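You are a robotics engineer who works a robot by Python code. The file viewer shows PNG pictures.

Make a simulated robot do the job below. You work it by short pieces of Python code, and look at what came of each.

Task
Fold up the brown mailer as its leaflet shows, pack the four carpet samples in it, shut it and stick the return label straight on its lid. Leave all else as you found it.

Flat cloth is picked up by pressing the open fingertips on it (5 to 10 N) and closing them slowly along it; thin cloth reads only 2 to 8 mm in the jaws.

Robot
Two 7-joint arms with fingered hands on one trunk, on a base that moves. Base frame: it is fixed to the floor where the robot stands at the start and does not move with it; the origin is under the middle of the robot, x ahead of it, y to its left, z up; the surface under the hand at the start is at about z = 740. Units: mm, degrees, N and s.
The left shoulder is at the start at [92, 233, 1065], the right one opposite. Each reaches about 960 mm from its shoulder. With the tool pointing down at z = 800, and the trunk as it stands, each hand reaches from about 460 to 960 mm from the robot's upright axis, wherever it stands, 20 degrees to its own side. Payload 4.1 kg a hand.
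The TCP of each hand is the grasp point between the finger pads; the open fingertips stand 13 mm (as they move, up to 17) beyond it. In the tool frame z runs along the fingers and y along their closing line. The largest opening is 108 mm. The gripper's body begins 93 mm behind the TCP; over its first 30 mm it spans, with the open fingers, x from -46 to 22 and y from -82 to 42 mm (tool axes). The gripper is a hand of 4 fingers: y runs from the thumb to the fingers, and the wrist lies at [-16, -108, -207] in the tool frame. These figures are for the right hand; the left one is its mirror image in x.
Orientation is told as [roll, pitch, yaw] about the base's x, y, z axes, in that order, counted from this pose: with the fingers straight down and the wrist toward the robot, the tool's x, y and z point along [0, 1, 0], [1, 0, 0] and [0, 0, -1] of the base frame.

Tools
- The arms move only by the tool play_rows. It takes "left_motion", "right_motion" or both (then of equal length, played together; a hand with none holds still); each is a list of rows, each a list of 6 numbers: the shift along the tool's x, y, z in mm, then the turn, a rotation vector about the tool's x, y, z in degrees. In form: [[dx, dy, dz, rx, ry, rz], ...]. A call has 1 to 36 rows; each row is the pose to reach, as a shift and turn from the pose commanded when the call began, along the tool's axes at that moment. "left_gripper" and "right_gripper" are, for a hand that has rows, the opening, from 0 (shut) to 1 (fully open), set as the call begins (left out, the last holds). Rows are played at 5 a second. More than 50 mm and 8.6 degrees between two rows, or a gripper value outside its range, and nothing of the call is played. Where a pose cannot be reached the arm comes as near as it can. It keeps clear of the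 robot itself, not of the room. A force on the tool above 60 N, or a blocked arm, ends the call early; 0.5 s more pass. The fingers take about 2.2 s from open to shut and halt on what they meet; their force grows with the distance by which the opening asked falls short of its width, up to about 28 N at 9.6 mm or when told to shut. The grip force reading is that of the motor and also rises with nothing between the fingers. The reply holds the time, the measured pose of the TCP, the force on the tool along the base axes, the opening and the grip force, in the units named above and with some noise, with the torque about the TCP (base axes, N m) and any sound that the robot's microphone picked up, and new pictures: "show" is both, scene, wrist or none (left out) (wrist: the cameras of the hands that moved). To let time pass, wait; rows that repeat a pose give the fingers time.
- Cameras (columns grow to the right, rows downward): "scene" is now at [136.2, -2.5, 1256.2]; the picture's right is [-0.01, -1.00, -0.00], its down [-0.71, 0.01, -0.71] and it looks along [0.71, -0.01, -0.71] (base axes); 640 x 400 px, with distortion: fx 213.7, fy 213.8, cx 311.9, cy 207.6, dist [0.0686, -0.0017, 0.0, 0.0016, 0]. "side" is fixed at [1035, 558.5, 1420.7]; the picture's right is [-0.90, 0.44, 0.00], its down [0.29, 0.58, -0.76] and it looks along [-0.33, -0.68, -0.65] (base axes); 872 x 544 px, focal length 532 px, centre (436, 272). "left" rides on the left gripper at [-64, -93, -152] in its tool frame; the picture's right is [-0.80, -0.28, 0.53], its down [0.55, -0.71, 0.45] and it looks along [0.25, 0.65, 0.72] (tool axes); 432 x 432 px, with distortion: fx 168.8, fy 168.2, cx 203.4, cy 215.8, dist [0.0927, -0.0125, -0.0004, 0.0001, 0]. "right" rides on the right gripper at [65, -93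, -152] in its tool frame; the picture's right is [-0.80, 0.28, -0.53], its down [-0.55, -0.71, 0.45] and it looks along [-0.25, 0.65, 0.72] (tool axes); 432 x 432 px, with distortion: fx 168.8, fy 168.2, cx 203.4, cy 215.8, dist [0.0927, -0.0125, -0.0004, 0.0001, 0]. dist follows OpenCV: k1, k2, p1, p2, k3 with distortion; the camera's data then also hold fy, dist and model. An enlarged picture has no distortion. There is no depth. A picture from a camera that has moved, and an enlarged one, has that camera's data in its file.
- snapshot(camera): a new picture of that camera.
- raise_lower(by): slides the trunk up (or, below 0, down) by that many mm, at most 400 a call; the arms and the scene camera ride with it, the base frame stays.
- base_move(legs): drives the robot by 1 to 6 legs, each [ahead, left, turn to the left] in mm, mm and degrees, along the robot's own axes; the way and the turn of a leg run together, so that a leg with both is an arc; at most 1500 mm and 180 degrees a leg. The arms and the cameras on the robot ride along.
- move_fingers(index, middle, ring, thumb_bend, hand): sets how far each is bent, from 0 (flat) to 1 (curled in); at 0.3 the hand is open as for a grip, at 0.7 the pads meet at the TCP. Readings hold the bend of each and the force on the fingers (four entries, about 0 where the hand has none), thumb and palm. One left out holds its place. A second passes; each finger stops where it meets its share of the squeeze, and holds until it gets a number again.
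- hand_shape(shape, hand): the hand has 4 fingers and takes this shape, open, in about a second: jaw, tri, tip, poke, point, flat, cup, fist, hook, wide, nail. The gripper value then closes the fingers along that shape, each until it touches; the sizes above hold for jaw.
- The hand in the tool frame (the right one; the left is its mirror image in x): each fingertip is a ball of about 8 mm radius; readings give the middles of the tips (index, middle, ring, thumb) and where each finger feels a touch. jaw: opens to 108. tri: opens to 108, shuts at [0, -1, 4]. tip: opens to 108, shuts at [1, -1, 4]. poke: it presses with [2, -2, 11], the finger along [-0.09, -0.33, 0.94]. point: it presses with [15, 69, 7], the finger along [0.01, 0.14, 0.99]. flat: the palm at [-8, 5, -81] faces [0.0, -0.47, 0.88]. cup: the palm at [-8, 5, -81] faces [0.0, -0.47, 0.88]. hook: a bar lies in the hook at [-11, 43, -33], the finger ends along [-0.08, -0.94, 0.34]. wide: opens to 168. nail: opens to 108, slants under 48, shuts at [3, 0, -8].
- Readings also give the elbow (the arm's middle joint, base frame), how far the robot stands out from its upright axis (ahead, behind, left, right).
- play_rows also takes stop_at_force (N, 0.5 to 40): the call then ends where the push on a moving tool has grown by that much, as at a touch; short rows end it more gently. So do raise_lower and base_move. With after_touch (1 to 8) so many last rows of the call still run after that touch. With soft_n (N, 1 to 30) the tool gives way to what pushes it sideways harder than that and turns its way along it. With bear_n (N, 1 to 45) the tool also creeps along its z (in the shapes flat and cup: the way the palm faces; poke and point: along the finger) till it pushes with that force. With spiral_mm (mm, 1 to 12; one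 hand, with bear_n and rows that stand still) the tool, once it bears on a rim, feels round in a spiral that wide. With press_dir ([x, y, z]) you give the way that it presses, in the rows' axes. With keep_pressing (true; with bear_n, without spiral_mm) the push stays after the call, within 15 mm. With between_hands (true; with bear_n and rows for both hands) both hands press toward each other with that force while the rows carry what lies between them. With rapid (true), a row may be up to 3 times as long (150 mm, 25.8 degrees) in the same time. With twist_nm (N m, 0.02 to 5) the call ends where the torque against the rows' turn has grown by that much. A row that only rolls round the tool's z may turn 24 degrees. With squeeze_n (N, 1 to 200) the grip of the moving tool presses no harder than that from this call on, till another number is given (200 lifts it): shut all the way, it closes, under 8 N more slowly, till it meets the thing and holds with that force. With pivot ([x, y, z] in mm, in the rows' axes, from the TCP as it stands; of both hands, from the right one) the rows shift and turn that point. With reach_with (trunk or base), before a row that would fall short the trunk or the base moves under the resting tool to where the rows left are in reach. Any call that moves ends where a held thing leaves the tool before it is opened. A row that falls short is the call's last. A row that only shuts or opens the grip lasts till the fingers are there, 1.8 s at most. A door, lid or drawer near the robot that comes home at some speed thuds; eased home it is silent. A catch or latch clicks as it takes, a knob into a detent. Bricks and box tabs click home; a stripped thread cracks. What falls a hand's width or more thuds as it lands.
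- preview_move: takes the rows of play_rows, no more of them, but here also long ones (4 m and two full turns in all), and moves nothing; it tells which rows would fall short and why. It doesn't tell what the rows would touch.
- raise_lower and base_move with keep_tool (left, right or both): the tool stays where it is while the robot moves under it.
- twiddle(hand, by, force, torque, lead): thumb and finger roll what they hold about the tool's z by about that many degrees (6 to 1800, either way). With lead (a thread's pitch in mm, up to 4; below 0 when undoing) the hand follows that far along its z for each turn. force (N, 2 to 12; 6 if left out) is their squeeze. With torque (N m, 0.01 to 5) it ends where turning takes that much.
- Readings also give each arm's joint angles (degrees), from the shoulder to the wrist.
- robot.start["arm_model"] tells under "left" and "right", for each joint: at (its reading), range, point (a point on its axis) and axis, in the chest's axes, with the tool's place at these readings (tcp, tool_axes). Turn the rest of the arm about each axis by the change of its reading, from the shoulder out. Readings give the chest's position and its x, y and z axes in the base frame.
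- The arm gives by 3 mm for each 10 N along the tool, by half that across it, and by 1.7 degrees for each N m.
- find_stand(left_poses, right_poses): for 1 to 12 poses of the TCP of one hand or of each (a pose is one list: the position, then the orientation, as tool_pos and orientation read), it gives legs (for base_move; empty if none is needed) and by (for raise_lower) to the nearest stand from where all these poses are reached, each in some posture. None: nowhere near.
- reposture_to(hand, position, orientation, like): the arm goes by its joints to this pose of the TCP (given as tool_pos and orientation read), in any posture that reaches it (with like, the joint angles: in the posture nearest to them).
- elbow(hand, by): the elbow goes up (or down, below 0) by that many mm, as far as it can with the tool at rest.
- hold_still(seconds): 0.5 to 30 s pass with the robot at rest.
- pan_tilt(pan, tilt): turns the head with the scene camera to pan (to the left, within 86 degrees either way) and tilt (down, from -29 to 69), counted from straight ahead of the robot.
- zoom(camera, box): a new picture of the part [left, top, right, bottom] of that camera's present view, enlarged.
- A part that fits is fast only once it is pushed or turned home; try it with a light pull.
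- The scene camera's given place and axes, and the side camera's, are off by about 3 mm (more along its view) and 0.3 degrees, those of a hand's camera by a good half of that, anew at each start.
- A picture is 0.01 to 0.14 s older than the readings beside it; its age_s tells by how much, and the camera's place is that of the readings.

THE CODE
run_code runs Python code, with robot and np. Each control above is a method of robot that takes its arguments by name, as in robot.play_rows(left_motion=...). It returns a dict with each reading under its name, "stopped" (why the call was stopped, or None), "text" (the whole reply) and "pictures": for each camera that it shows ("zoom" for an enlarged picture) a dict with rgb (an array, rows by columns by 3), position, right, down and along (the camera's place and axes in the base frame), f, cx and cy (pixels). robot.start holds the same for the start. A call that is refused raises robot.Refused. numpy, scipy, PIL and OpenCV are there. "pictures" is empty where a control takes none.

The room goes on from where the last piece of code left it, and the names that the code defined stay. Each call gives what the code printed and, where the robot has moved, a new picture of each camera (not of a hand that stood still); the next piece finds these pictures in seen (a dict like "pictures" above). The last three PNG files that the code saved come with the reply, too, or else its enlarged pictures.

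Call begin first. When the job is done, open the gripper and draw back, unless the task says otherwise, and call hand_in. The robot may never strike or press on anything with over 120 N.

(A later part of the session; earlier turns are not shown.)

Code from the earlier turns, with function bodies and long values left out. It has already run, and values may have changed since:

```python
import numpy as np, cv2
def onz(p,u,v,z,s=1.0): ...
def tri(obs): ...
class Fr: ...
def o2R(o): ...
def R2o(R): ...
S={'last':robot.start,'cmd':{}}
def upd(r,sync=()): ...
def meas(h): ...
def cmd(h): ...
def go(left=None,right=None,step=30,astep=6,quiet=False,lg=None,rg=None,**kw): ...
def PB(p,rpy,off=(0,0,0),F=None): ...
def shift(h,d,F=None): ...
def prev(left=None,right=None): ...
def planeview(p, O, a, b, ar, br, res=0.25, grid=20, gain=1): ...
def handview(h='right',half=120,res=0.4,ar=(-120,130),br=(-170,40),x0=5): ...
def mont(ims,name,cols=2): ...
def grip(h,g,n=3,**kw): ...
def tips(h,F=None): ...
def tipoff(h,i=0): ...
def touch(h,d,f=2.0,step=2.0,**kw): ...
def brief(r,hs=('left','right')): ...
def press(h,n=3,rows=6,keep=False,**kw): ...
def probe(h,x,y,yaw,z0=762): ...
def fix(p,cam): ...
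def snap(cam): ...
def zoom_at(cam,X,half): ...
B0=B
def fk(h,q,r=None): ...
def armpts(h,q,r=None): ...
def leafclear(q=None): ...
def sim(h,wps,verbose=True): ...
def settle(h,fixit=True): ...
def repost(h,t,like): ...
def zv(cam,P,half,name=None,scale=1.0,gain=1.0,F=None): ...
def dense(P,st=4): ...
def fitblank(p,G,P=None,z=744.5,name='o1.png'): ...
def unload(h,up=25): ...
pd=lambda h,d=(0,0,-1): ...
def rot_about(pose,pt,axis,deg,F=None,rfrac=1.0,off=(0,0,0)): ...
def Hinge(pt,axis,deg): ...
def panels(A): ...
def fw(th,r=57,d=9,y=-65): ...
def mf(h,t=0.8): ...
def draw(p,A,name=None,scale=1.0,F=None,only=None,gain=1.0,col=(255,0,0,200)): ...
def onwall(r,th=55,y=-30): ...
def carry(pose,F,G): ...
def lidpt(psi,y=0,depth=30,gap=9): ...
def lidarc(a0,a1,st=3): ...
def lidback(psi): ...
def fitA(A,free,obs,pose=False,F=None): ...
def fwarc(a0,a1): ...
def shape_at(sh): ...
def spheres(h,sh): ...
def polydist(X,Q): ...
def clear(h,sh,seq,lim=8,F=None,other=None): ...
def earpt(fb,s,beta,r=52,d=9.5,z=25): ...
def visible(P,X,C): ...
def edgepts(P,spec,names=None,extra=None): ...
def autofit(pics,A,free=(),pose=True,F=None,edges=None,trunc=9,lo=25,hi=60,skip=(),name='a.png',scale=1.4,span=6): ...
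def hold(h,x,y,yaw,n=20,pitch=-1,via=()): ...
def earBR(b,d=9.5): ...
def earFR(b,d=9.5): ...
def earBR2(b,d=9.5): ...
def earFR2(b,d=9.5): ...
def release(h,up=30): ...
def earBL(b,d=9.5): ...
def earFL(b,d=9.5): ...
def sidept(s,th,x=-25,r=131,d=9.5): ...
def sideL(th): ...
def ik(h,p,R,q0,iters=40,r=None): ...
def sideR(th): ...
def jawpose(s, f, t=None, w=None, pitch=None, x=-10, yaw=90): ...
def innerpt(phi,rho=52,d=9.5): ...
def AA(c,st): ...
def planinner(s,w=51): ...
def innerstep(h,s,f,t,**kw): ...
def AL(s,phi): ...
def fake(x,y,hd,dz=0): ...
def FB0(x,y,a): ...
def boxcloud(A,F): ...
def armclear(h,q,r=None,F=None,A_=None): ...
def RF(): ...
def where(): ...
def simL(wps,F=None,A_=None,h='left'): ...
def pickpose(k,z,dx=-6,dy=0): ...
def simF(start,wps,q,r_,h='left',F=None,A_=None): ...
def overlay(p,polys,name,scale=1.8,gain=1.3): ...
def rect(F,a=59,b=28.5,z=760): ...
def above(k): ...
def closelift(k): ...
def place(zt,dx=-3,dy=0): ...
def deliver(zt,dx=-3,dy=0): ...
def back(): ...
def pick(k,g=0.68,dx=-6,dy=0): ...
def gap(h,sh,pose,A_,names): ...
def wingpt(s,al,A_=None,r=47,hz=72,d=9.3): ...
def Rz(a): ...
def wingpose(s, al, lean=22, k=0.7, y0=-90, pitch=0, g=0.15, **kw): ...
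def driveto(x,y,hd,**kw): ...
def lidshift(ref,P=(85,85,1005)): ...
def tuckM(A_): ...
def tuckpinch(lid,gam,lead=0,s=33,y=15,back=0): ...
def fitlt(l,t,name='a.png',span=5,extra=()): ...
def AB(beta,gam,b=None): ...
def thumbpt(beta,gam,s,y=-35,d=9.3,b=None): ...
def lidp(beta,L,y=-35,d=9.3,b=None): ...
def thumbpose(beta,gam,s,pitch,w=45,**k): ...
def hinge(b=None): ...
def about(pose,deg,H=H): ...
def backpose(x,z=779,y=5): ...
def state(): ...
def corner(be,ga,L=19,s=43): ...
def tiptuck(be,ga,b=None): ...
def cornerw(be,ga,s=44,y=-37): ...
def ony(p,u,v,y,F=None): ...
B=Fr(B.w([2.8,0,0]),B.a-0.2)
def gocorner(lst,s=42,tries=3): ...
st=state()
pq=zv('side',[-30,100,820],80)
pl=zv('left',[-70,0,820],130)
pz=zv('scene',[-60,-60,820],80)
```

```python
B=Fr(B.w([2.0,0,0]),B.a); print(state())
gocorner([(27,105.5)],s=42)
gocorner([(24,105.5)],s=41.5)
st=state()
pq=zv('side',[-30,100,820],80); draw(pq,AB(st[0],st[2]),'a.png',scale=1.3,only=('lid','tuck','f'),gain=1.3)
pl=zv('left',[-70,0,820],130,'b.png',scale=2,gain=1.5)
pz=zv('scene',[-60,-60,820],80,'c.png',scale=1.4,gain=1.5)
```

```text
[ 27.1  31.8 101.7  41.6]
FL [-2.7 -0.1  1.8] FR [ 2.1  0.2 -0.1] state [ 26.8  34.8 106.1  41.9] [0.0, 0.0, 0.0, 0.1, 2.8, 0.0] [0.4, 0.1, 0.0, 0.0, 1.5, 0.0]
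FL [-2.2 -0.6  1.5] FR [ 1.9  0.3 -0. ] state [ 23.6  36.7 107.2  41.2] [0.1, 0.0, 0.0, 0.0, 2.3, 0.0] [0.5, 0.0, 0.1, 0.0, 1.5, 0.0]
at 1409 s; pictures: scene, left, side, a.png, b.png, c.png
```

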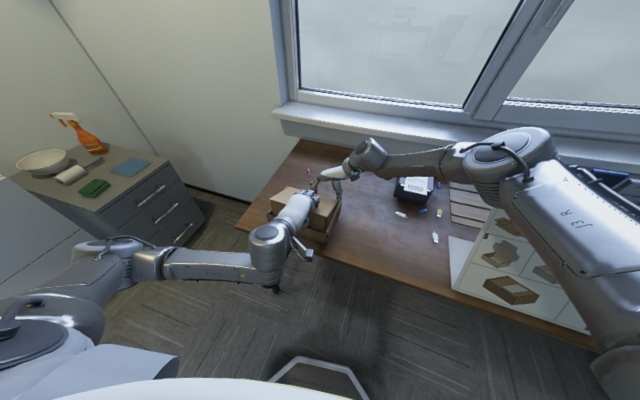

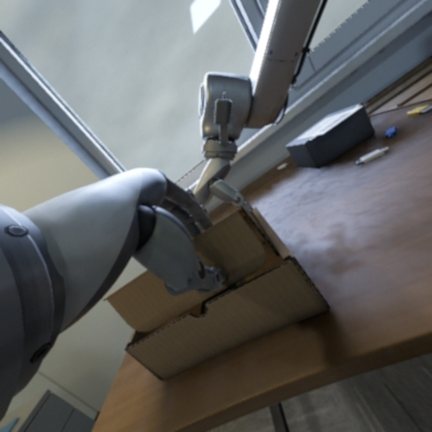

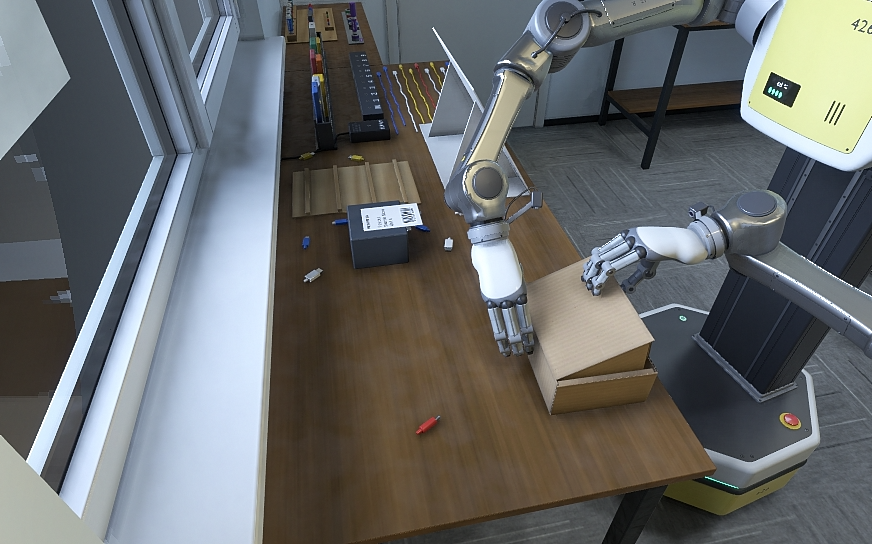

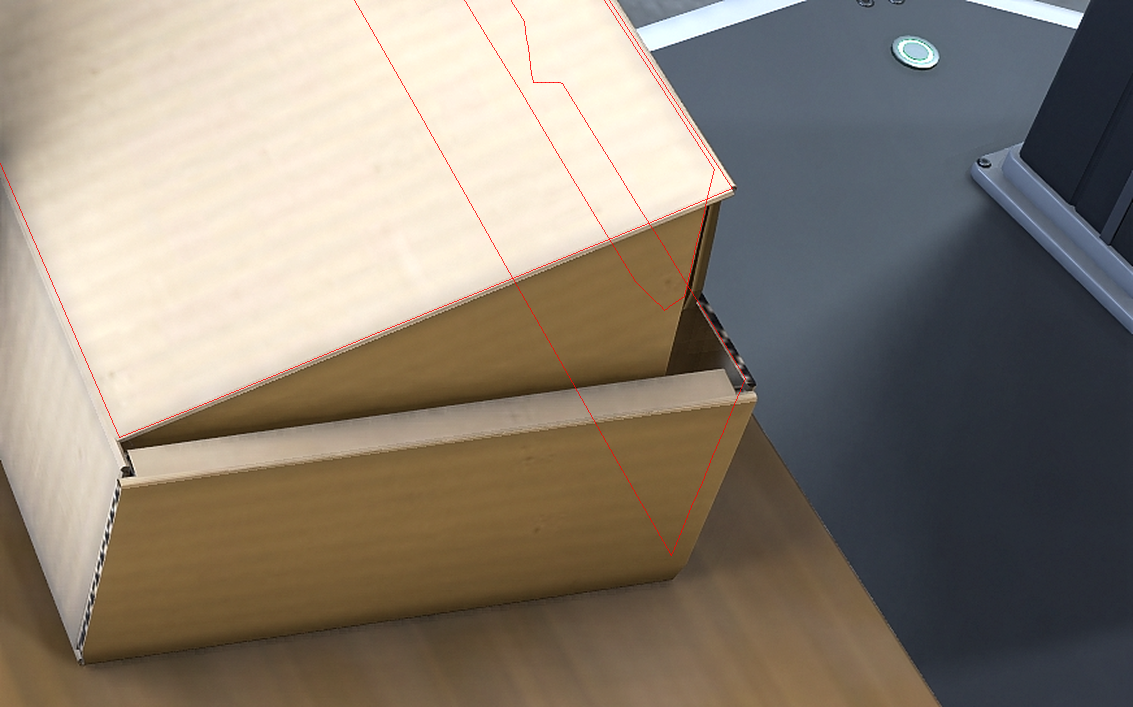

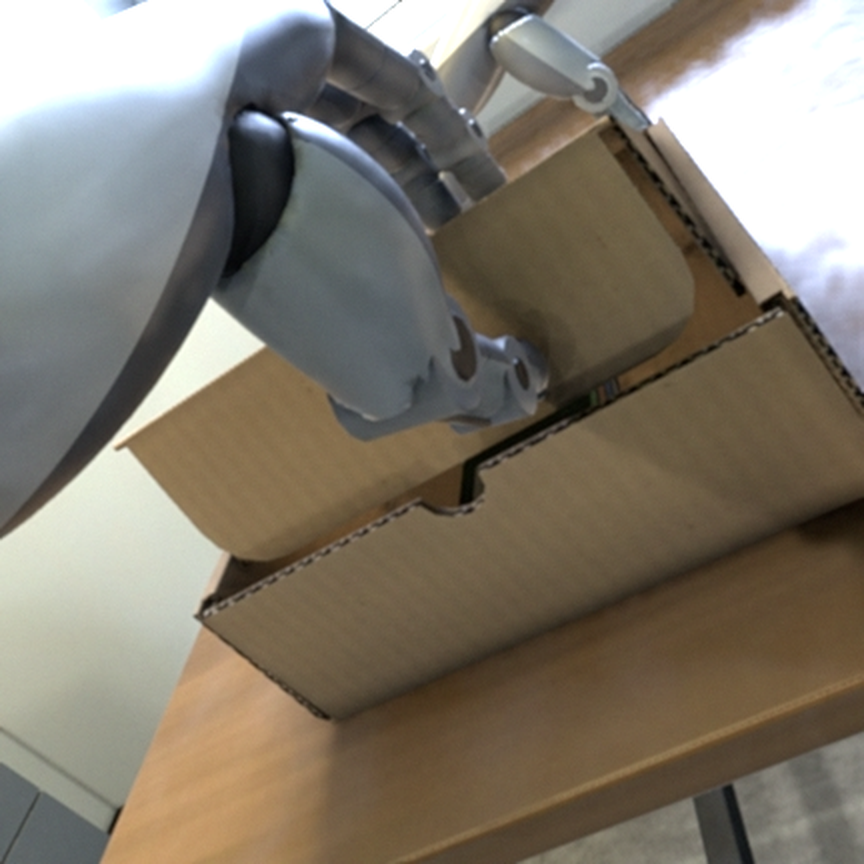

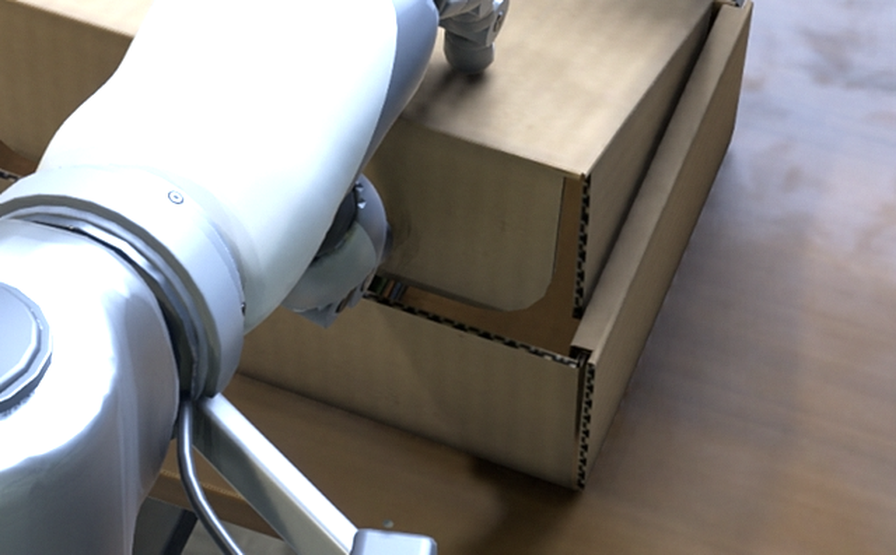

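```python
gocorner([(21.8,105)],s=41)
gocorner([(20,103.5)],s=40.5)
st=state(); print(tips('left').round(1), S['last'].get('left_touch'), S['last'].get('left_fingers'), [k for k in S['last'] if k.startswith('left')])
pq=zv('side',[-30,100,820],80); draw(pq,AB(st[0],st[2]),'a.png',scale=1.3,only=('lid','tuck','f'),gain=1.3)
pl=zv('left',[-70,0,820],130,'b.png',scale=2,gain=1.5)
pz=zv('scene',[-60,-60,820],80,'c.png',scale=1.4,gain=1.5)
```

```text
FL [-2.  -0.7  1.6] FR [ 2.1  0.5 -0.1] state [ 21.7  37.9 106.6  41.9] [0.5, 0.4, 0.0, 0.1, 1.9, 0.1] [0.5, 0.0, 0.1, 0.1, 1.4, 0.1]
FL [-2.6 -0.9  1.6] FR [ 2.2 -0.1  0.1] state [ 18.2  39.2 105.5  36.6] [1.0, 1.2, 0.1, 0.0, 1.9, 0.1] [0.6, 0.0, 0.0, 0.0, 1.3, 0.0]
[[-22.8 -48.4 853.4]
 [-22.7 -29.8 852.6]
 [-25.2 -12.3 856.6]
 [-73.8 -35.5 819.9]] [[-8.9, 24.9, 8.1], [9.7, 25.2, 8.0], None, [2.6, -25.7, 7.2]] None ['left_tool_pos', 'left_orientation', 'left_force', 'left_mean force', 'left_wrist_torque', 'left_width', 'left_finger_force', 'left_shape', 'left_bend', 'left_finger forces', 'left_fingertips', 'left_touch', 'left_joint angles', 'left_elbow']
at 1414 s; pictures: scene, left, side, a.png, b.png, c.png
```

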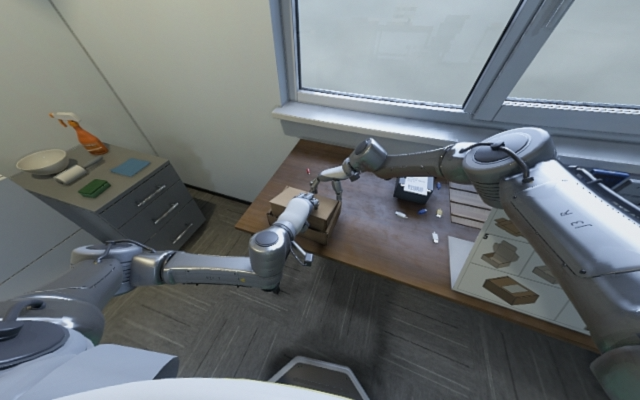

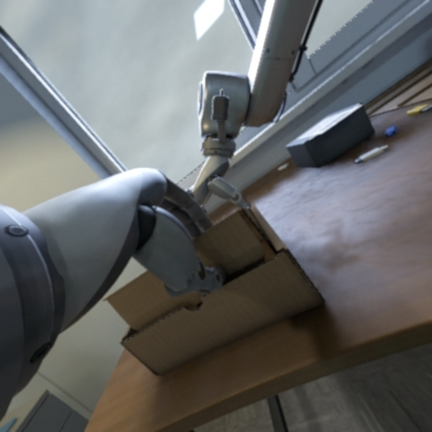

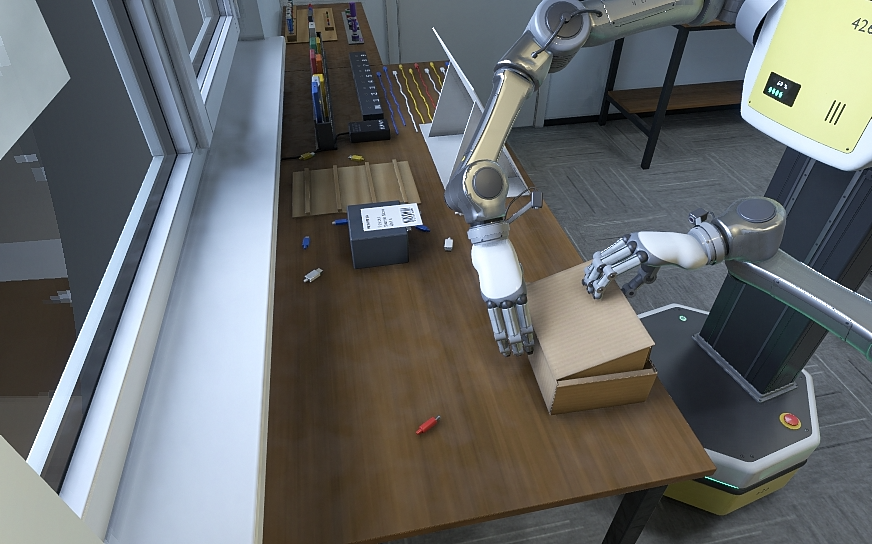

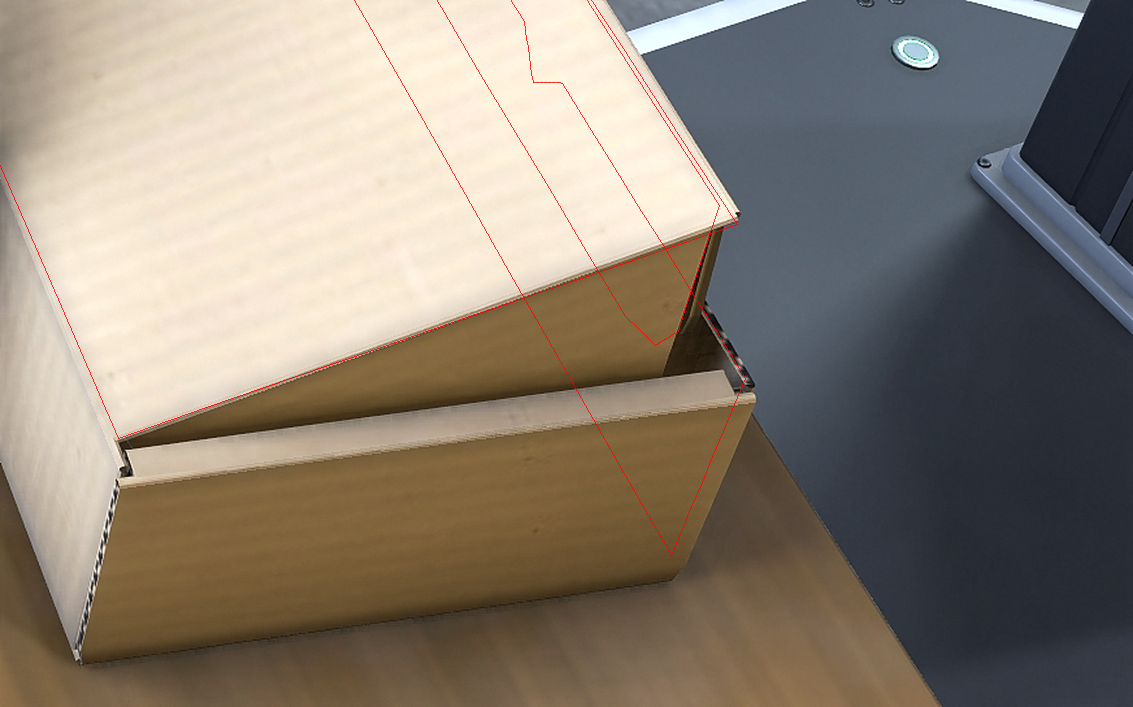

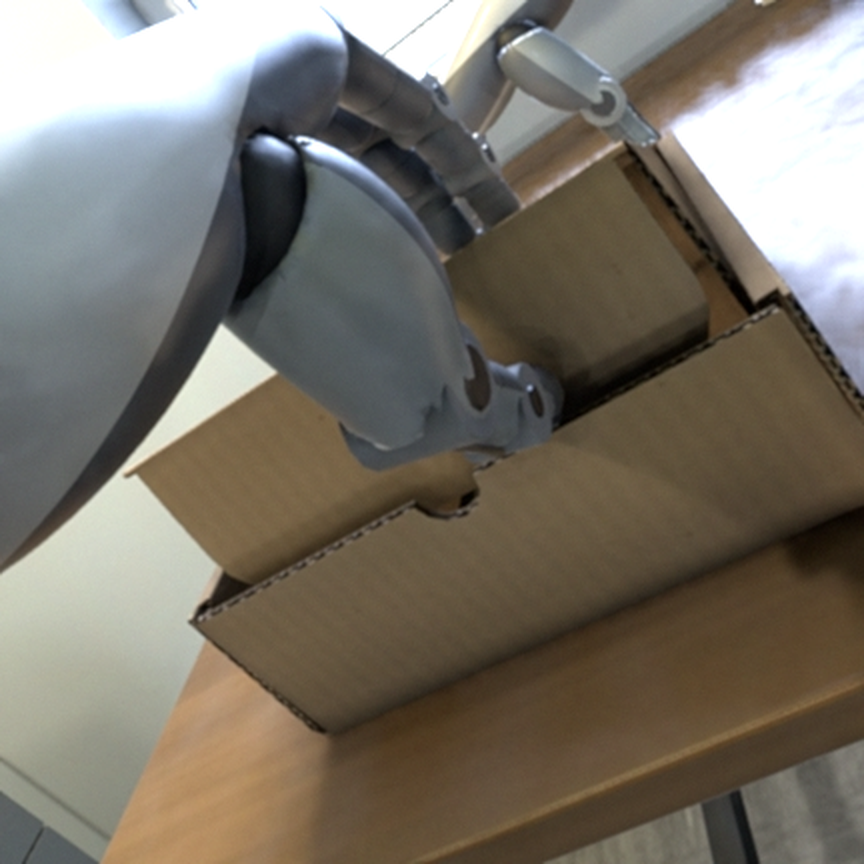

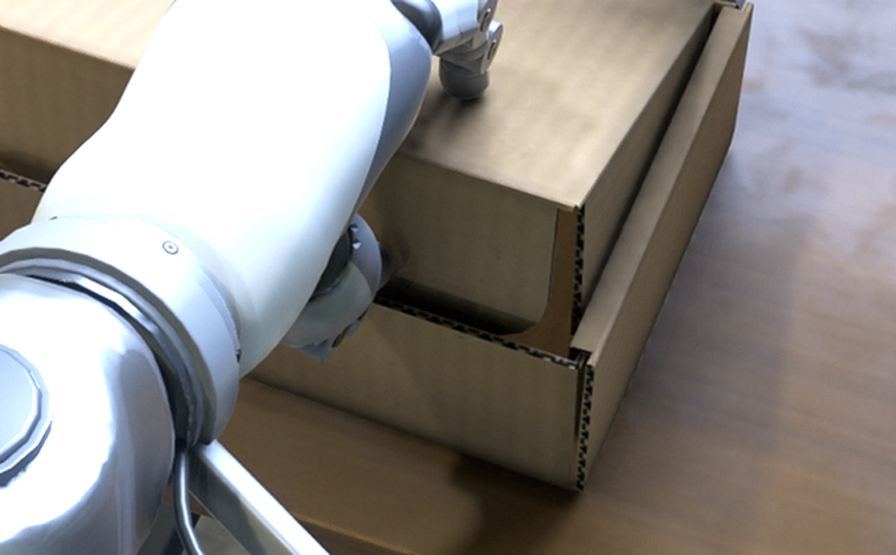

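```python
def goloop(**kw):
    for k in range(4):
        r=go(quiet=True,**kw)
        if not r['stopped'] or 'held thing' not in r['stopped']: break
    return r
tl=np.array(S['last']['left_fingertips']); print(tl,S['last']['left_bend'],R2o(B.R.T@meas('left')[1]))
f0=tips('left')[1]
wps=[PB(f0+np.array([0,0,-0.5]),[0,pi,0],off=tuple(tl[1])) for pi in (-28,-20,-12)]
print(prev(left=wps))
r=goloop(left=wps[0],step=4,astep=2)
r=goloop(left=wps[1:],step=4,astep=2)
print(mf('left').round(1),mf('right').round(1),tips('left').round(1),S['last']['left_finger forces'])
pl=zv('left',[-70,0,820],130,'b.png',scale=2,gain=1.5)
pq=zv('side',[-30,100,820],80,'a.png',gain=1.3)
```

```text
[[ -8.6  30.3   4.5]
 [ 10.   29.9   5.3]
 [ 27.5  30.1   0.7]
 [  4.  -30.7   2.4]] [0.53, 0.53, 0.53, 0.52] [  0.4 -35.3  -0.3]
every row is in reach
left fingertips at the last pose, as now bent (base frame): [[539.0, 96.0, 851.0], [544.0, 115.0, 851.0], [549.0, 131.0, 856.0], [485.0, 125.0, 841.0]]
[0.4 0.  0.5] [0.  0.2 0.1] [[-22.9 -48.7 853.4]
 [-22.6 -29.5 854.5]
 [-23.1 -11.8 857.5]
 [-82.8 -36.4 843.2]] [0.0, 0.2, 0.1, 0.0, 0.1, 0.1]
at 1418 s; pictures: scene, left, side, b.png, a.png
```

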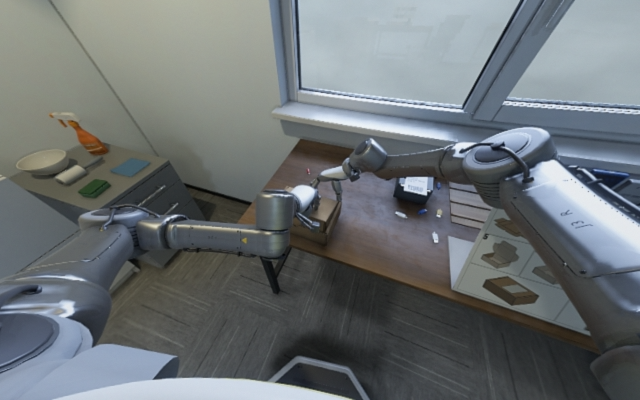

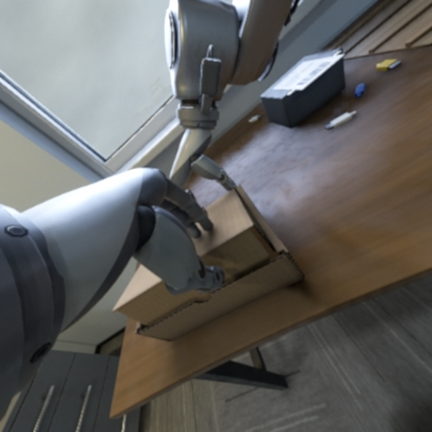

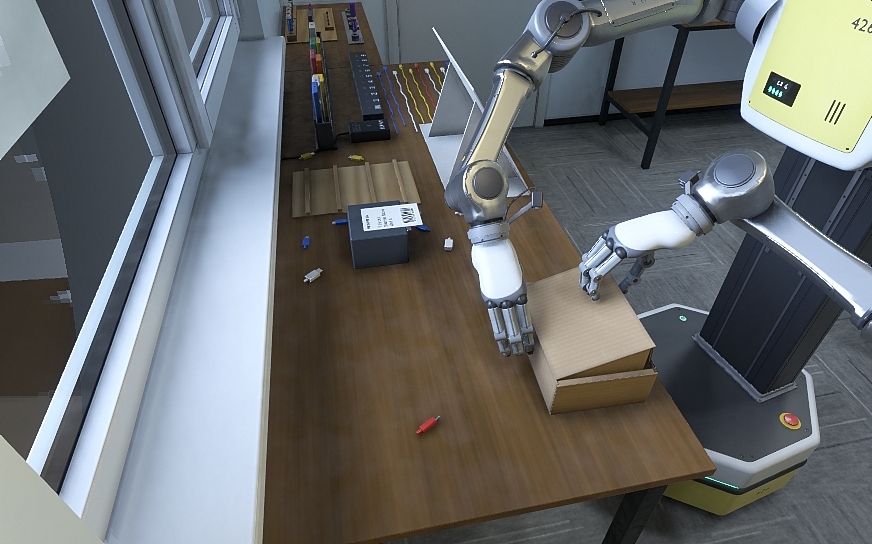

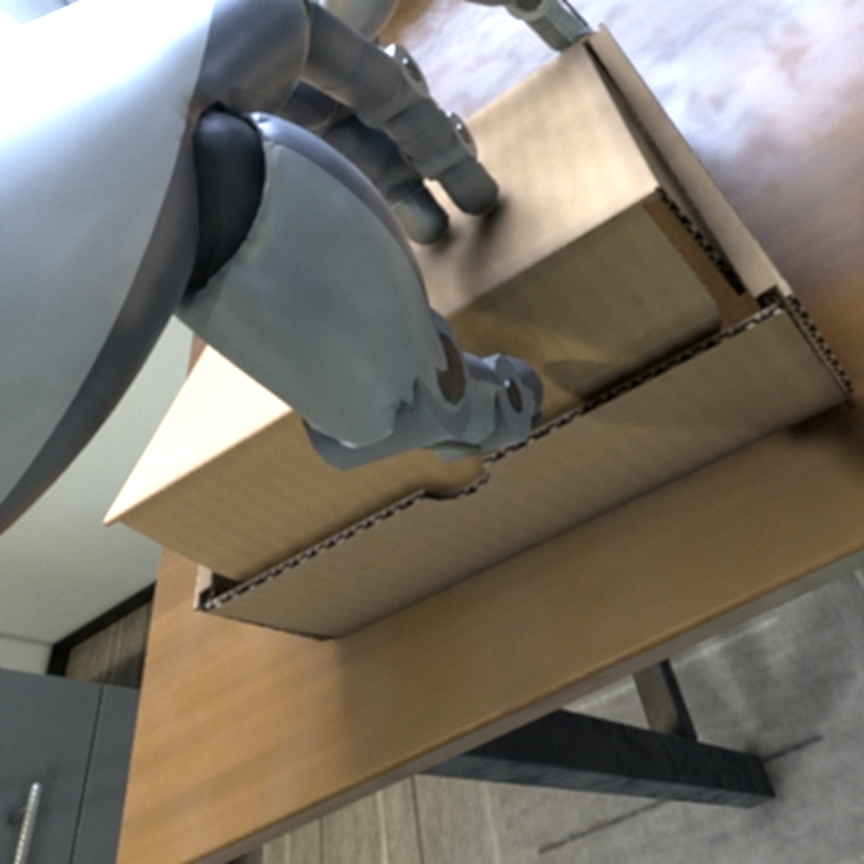

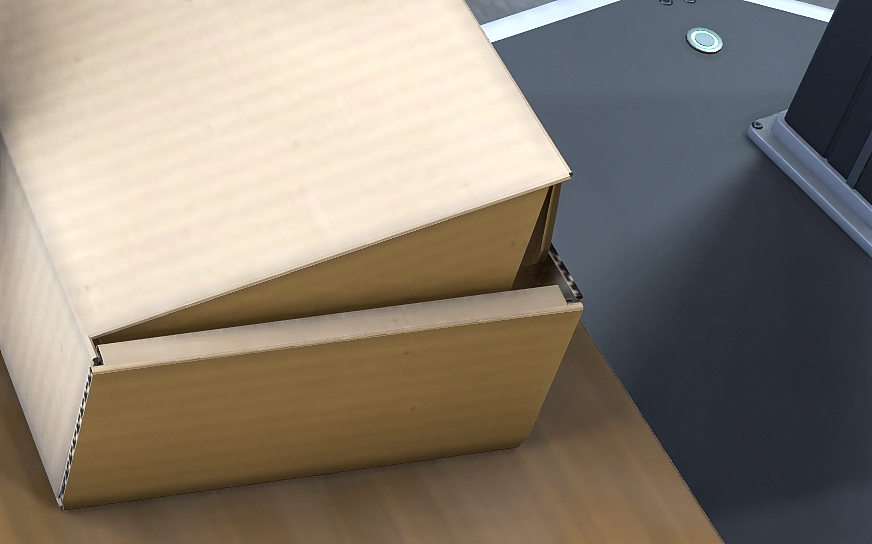

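```python
tl=np.array(S['last']['left_fingertips'])
def fpose(be,L=26,y=-10,dz=0,pi=-12): return PB(lidp(be,L,y=y)+[0,0,dz],[0,pi,0],off=tuple(tl[1]))
r=goloop(left=[fpose(18.5,32,y=-25,dz=2),fpose(18.5,dz=2)],step=5)
r=goloop(left=[fpose(b_) for b_ in (16,12,8)],step=4,stop_at_force=8)
print(r['stopped'],mf('left').round(1),tips('left').round(1),S['last']['left_finger forces'])
r=goloop(left=[fpose(b_) for b_ in (5,2,0)],step=3,stop_at_force=8)
brief(r,['left'])
print(mf('left').round(1),mf('right').round(1),tips('left').round(1),S['last']['left_finger forces'])
pl=zv('left',[-70,0,810],130,'b.png',scale=2,gain=1.5)
pq=zv('side',[-30,100,810],80,'a.png',gain=1.3)
```

```text
None [ 0.8 -0.6  1.8] [[ -40.9  -28.1  835.9]
 [ -40.1   -8.5  836.2]
 [ -41.2    8.8  840. ]
 [-100.8  -15.7  825.5]] [0.1, 1.6, 0.1, 0.1, 0.0, 0.0]
left B [-72.1 -18.9 816.5] rpyB [  0.1 -12.1  -0.1] F [0.2 0.4 2.6] w 45.5 ff [0.0, 1.5, 0.0, 0.1, 0.0, 0.0] q [ 37  50 -70 133   2 -79  78]
[-0.2 -0.5  1.5] [ 0.3 -0.   0.1] [[ -42.9  -27.8  819.1]
 [ -42.9   -7.7  820.3]
 [ -43.     9.8  823. ]
 [-102.7  -14.8  808.7]] [0.0, 0.0, 0.0, 0.1, 0.1, 0.1]
at 1427 s; pictures: scene, left, side, b.png, a.png
```

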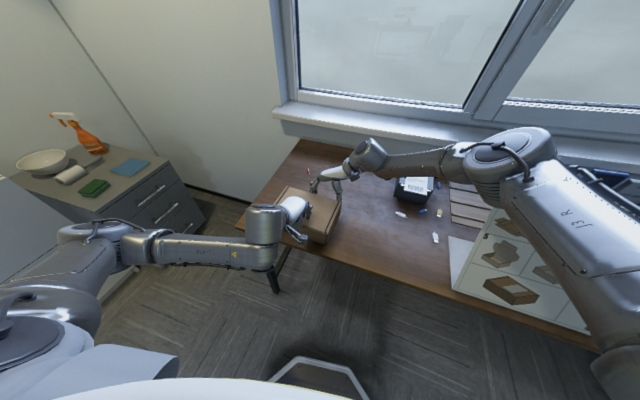

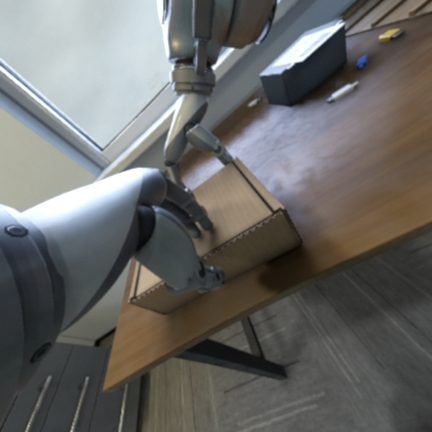

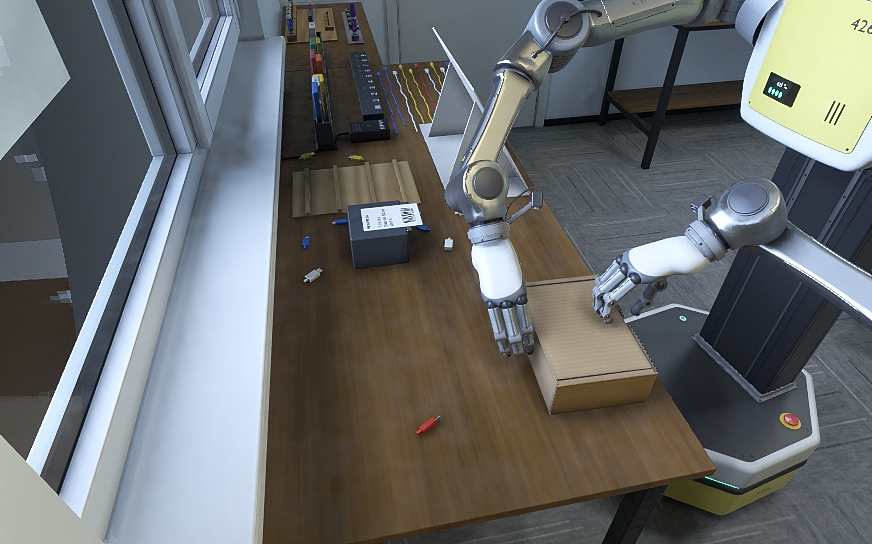

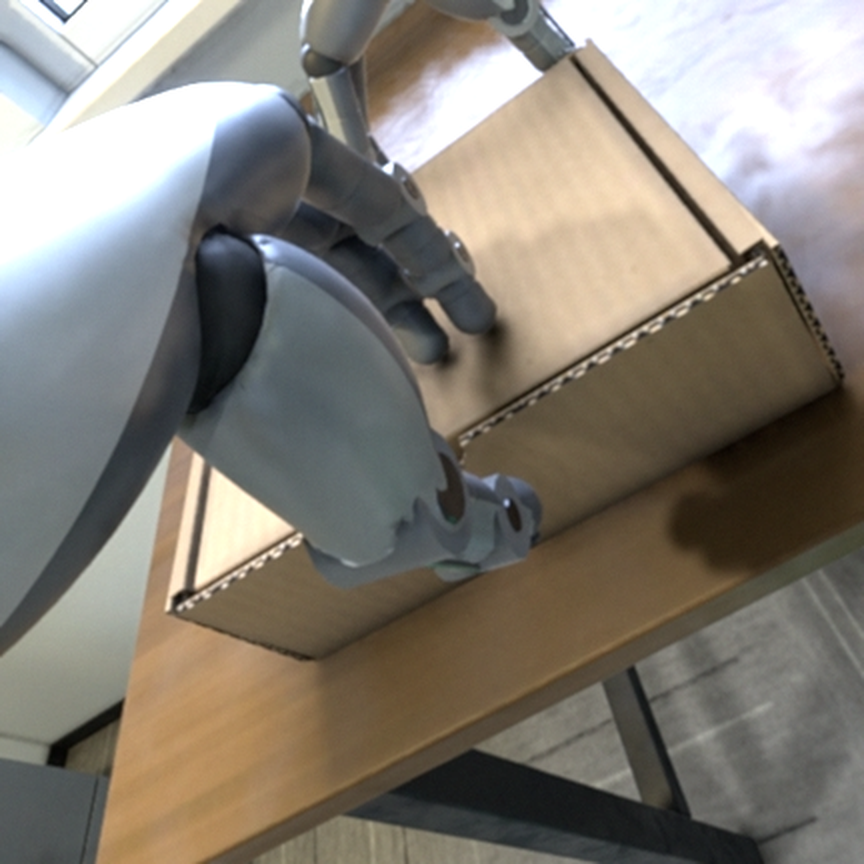

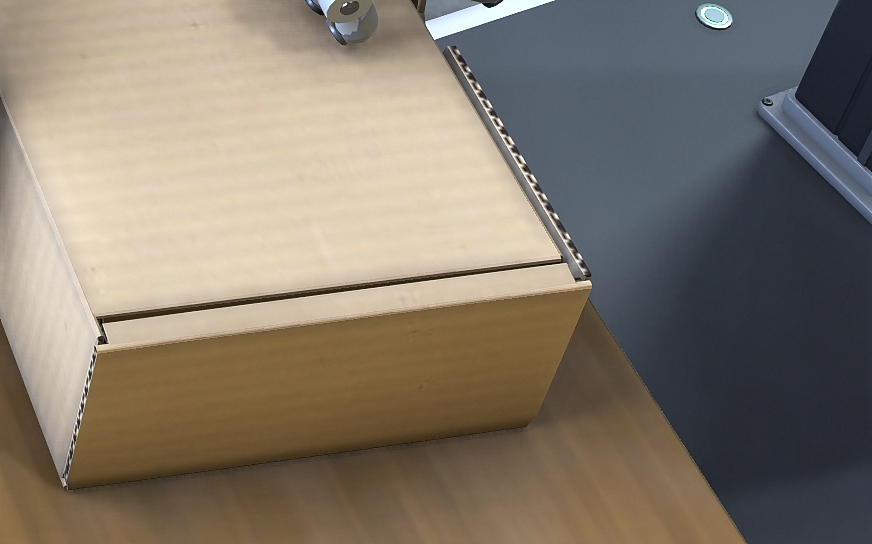

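```python
print(S['last']['text'][-600:])
r=goloop(left=[fpose(0,dz=8),fpose(0,dz=60)],step=10)
r=upd(robot.hold_still(seconds=3))
pl=zv('left',[-40,0,810],130,'b.png',scale=2,gain=1.3)
pq=zv('side',[-30,100,810],80,'a.png',gain=1.2)
pz=zv('scene',[-60,-60,810],80,'c.png',scale=1.4,gain=1.5)
```

```text
ape: jaw
right_bend: [0.37, 0.37, 0.37, 0.37]
right_finger forces: [0.3, 0.0, 0.0, 0.0, 0.0, 0.0]
right_fingertips: [[7.8, 52.2, 5.3], [-9.9, 52.4, 4.0], [-27.5, 53.4, -0.2], [-5.7, -50.8, 2.8]]
right_joint angles: [83.9, 22.5, -116.5, 52.6, -10.7, 37.4, 114.4]
right_elbow: [412.0, -232.9, 1129.4]
trunk travel left (down, up): [-665.0, 275.0]
robot x, y, heading: [-47.6, 60.9, -4.3]
stands out: [760.0, 289.0, 561.0, 340.0]
chest position: [-37.9, 59.0, 1156.3]
chest axes: [[0.9971, -0.0758, -0.0045], [0.0758, 0.9971, -0.0009], [0.0046, 0.0006, 1.0]]
head pan, tilt: [10.1, 48.0]
stops so far: 7
at 1432 s; pictures: scene, left, side, b.png, a.png, c.png
```

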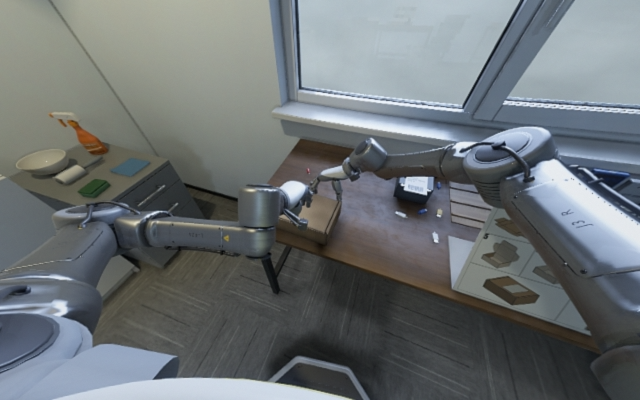

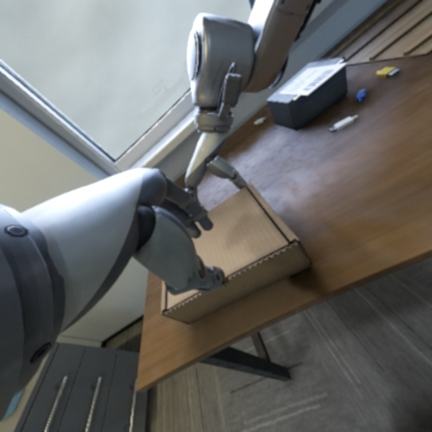

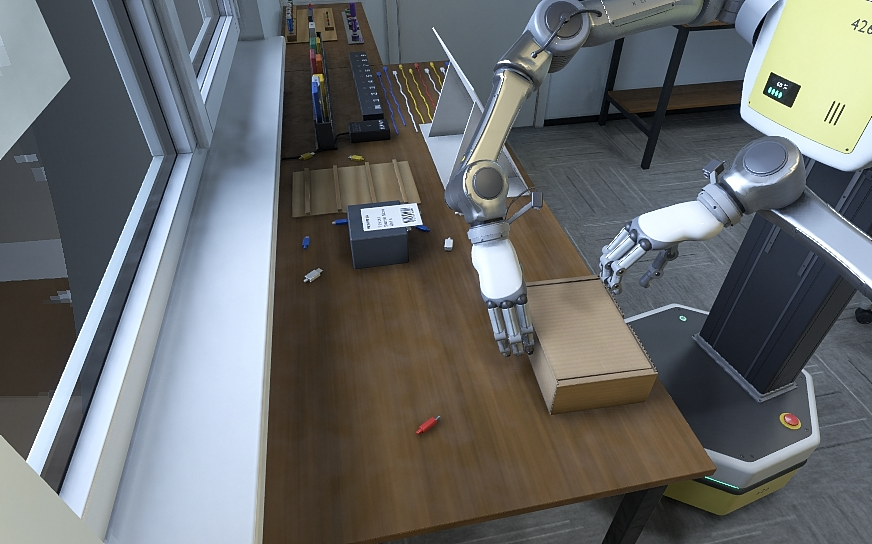

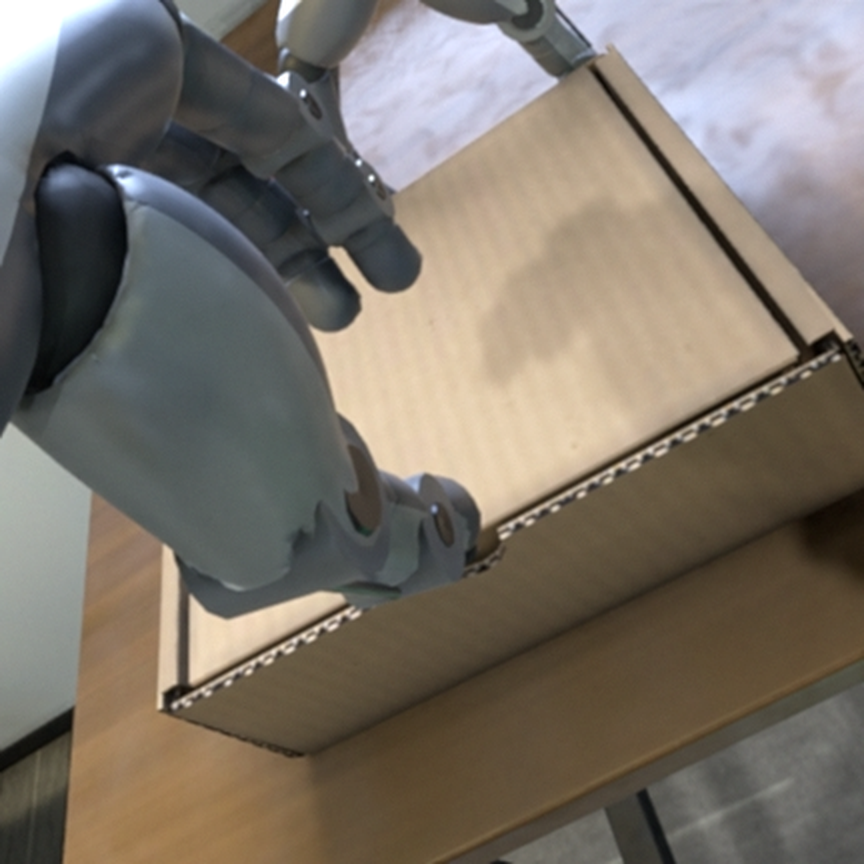

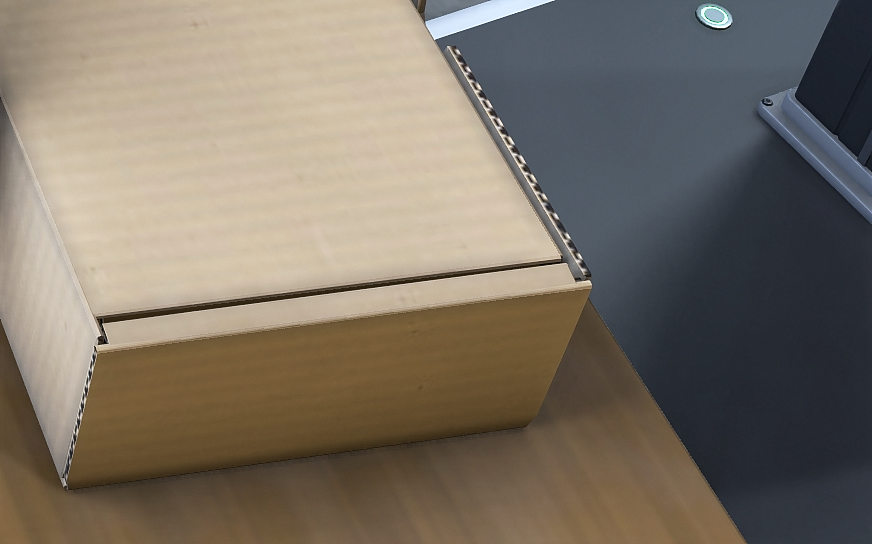

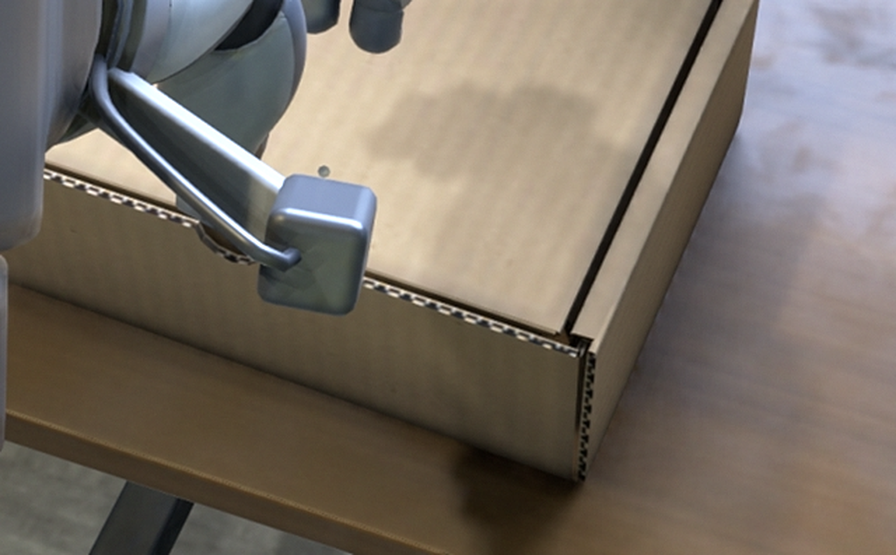

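```python
r=go(right=[shift('right',[10,0,0],B)],step=5,quiet=True)
r=go(right=[shift('right',[10,-10,130],B)],step=20)
pLs=zv('side',[230,-265,815],85,'a.png',F=B0)
pLc=zv('scene',[230,-265,815],90,'b.png',F=B0,scale=1.4)
```

```text
right B [ 88.3 -42.2 782.9] rpyB [13.9 -0.3 81.9] F [-0.   0.5 -0.7] w 92.3 ff [0.0, 0.0, 0.1, 0.0, 0.0, 0.0] q [  84   22 -117   51  -10   38  114]
  >> ['stopped in row 2 (right hand): the held thing left the tool; the commanded pose is now the measured one']
right B [ 99.3 -51.1 913.7] rpyB [13.8 -0.3 81.8] F [-0.   0.1 -0.2] w 92.3 ff [0.0, 0.1, 0.0, 0.0, 0.0, 0.0] q [  96   30 -116   60  -11   43  122]
at 1434 s; pictures: scene, right, side, a.png, b.png
```

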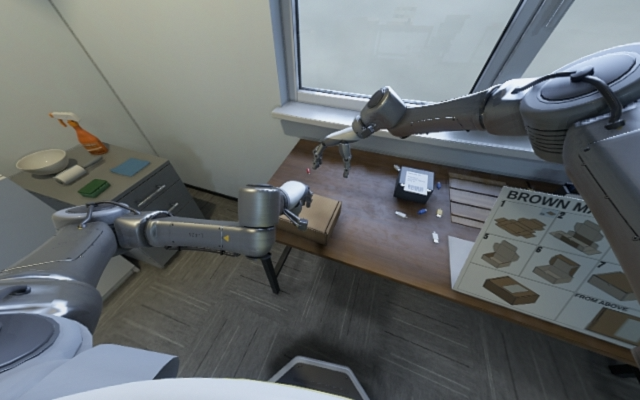

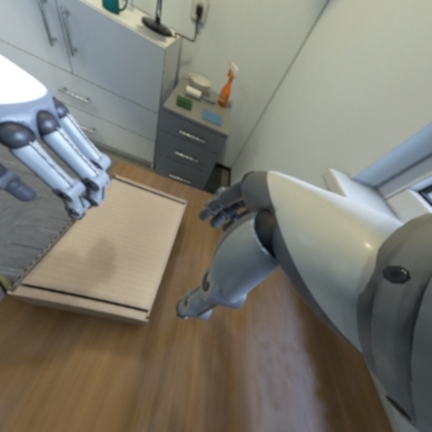

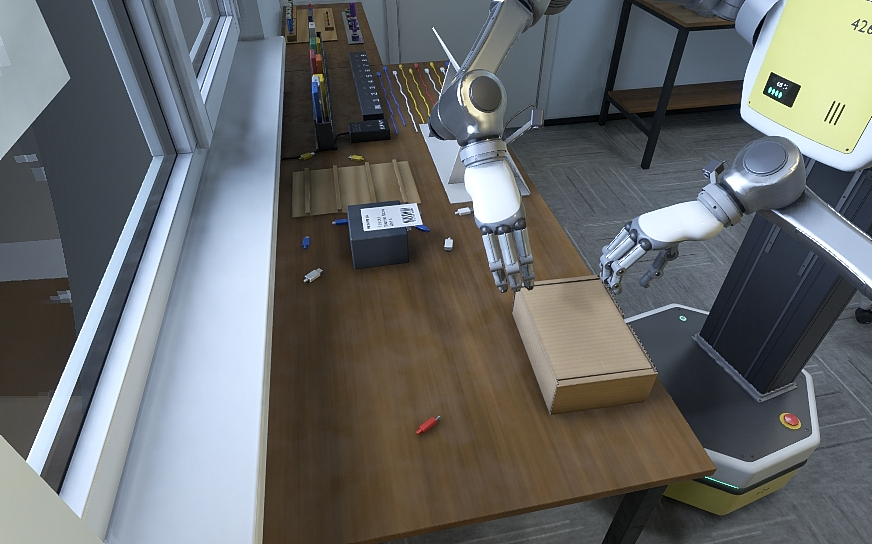

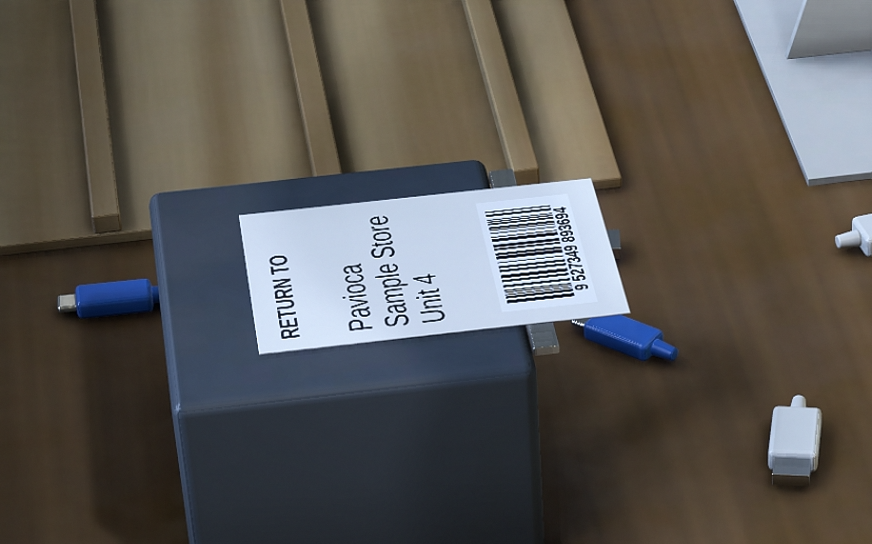

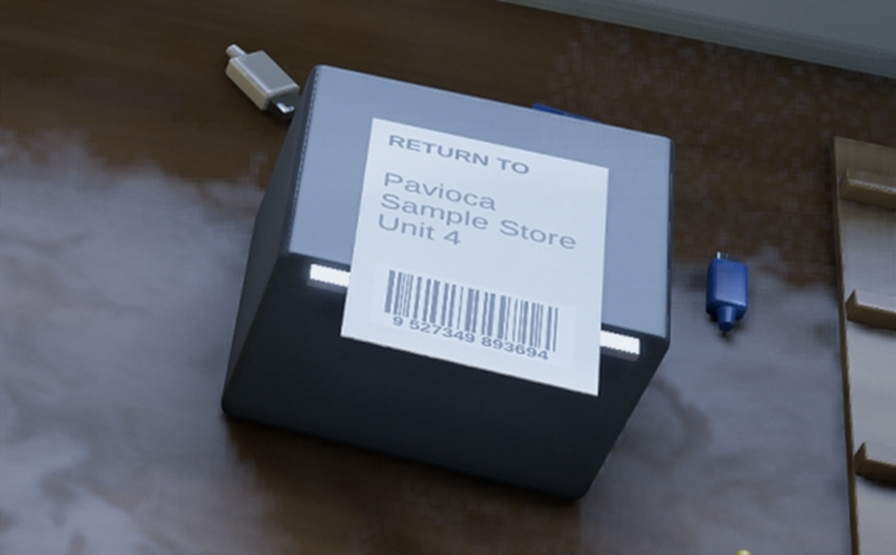

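```python
cs={'BL':((259,354),(373,118)),'BR':((239,215),(608,168)),'FR':((592,179),(598,395)),'FL':((630,314),(341,335))}
LC={}
for k,(a,b) in cs.items():
    X,res=tri([(pLs,*a,1.0),(pLc,*b,1.4)]); LC[k]=B0.l(X); print(k,LC[k].round(1),res,[B0.l(onz(pLs,*a,z)).round(1)[:2] for z in (816,820)],B0.l(onz(pLc,*b,820,1.4)).round(1))
for z in (816,820):
    print(z,'bar front L',B0.l(onz(pLs,559,347,z)).round(1),'bar back L',B0.l(onz(pLs,535,349,z)).round(1),'bar front R',B0.l(onz(pLs,512,169,z)).round(1))
print(np.linalg.norm(LC['BL']-LC['FL']),np.linalg.norm(LC['BR']-LC['FR']),np.linalg.norm(LC['BL']-LC['BR']),np.linalg.norm(LC['FL']-LC['FR']))
print(where())
```

```text
BL [ 285.8 -222.4  822.1] [3.9, 3.9] [array([ 284.3, -225.1]), array([ 283.8, -219.6])] [ 294.7 -224.5  820. ]
BR [ 293.1 -297.4  822.7] [4.0, 4.0] [array([ 291.7, -301.2]), array([ 291.2, -295.2])] [ 303.2 -300.4  820. ]
FR [ 180.2 -309.2  822. ] [4.0, 4.0] [array([ 178., -312.]), array([ 178.3, -305.9])] [ 188.1 -312.2  820. ]
FL [ 173.2 -233.9  821.3] [3.7, 3.7] [array([ 171. , -235.9]), array([ 171.3, -230.3])] [ 179.7 -236.1  820. ]
816 bar front L [ 193.6 -220.6  816. ] bar back L [ 200.9 -220.3  816. ] bar front R [ 203.6 -320.2  816. ]
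820 bar front L [ 193.8 -215.1  820. ] bar back L [ 201.1 -214.8  820. ] bar front R [ 203.7 -314.   820. ]
113.2528183025802 113.48477478100486 75.35661012467489 75.59407672639831
(array([-610.5, -247.4]), 16.7)
at 1434 s; pictures: none, as the robot has not moved
```

```python
LF=Fr(B0.w([174.8,-271,0]),B0.a+5.4)
wR=[PB([40,-130,950],[5,-20,55],F=B0),PB([-110,20,930],[0,-45,20],F=LF),PB([-90,0,870],[0,-64,0],F=LF)]
print(B.l(cmd('left')[0]))
for i in range(3):
    simL(wR[:i+1],h='right')
simL(wR+[PB([8,0,823],[0,-64,0],F=LF)],h='right')
print(prev(right=wR+[PB([8,0,823],[0,-64,0],F=LF)]))
```

```text
[-74.1 -19.8 877.7]
simL q [  99   60 -121  108  -22  -15  135] err 0.4 {'leaf': (144, 251), 'box': (151, 129), 'disp': (280, 322)}
simL q [  83   67 -125  123  -34  -72  137] err 0.6 {'leaf': (135, 201), 'box': (151, 129), 'disp': (280, 322)}
simL q [  67   49 -121  107  -35 -106  138] err 0.6 {'leaf': (122, 201), 'box': (151, 129), 'disp': (268, 270)}
simL q [  66   44 -120   84  -31  -92  148] err 0.6 {'leaf': (67, 201), 'box': (151, 129), 'disp': (165, 171)}
every row is in reach
right fingertips at the last pose, as now bent (base frame): [[713.0, -243.0, 867.0], [708.0, -261.0, 867.0], [700.0, -278.0, 870.0], [663.0, -245.0, 773.0]]
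at 1434 s; pictures: scene, side
```

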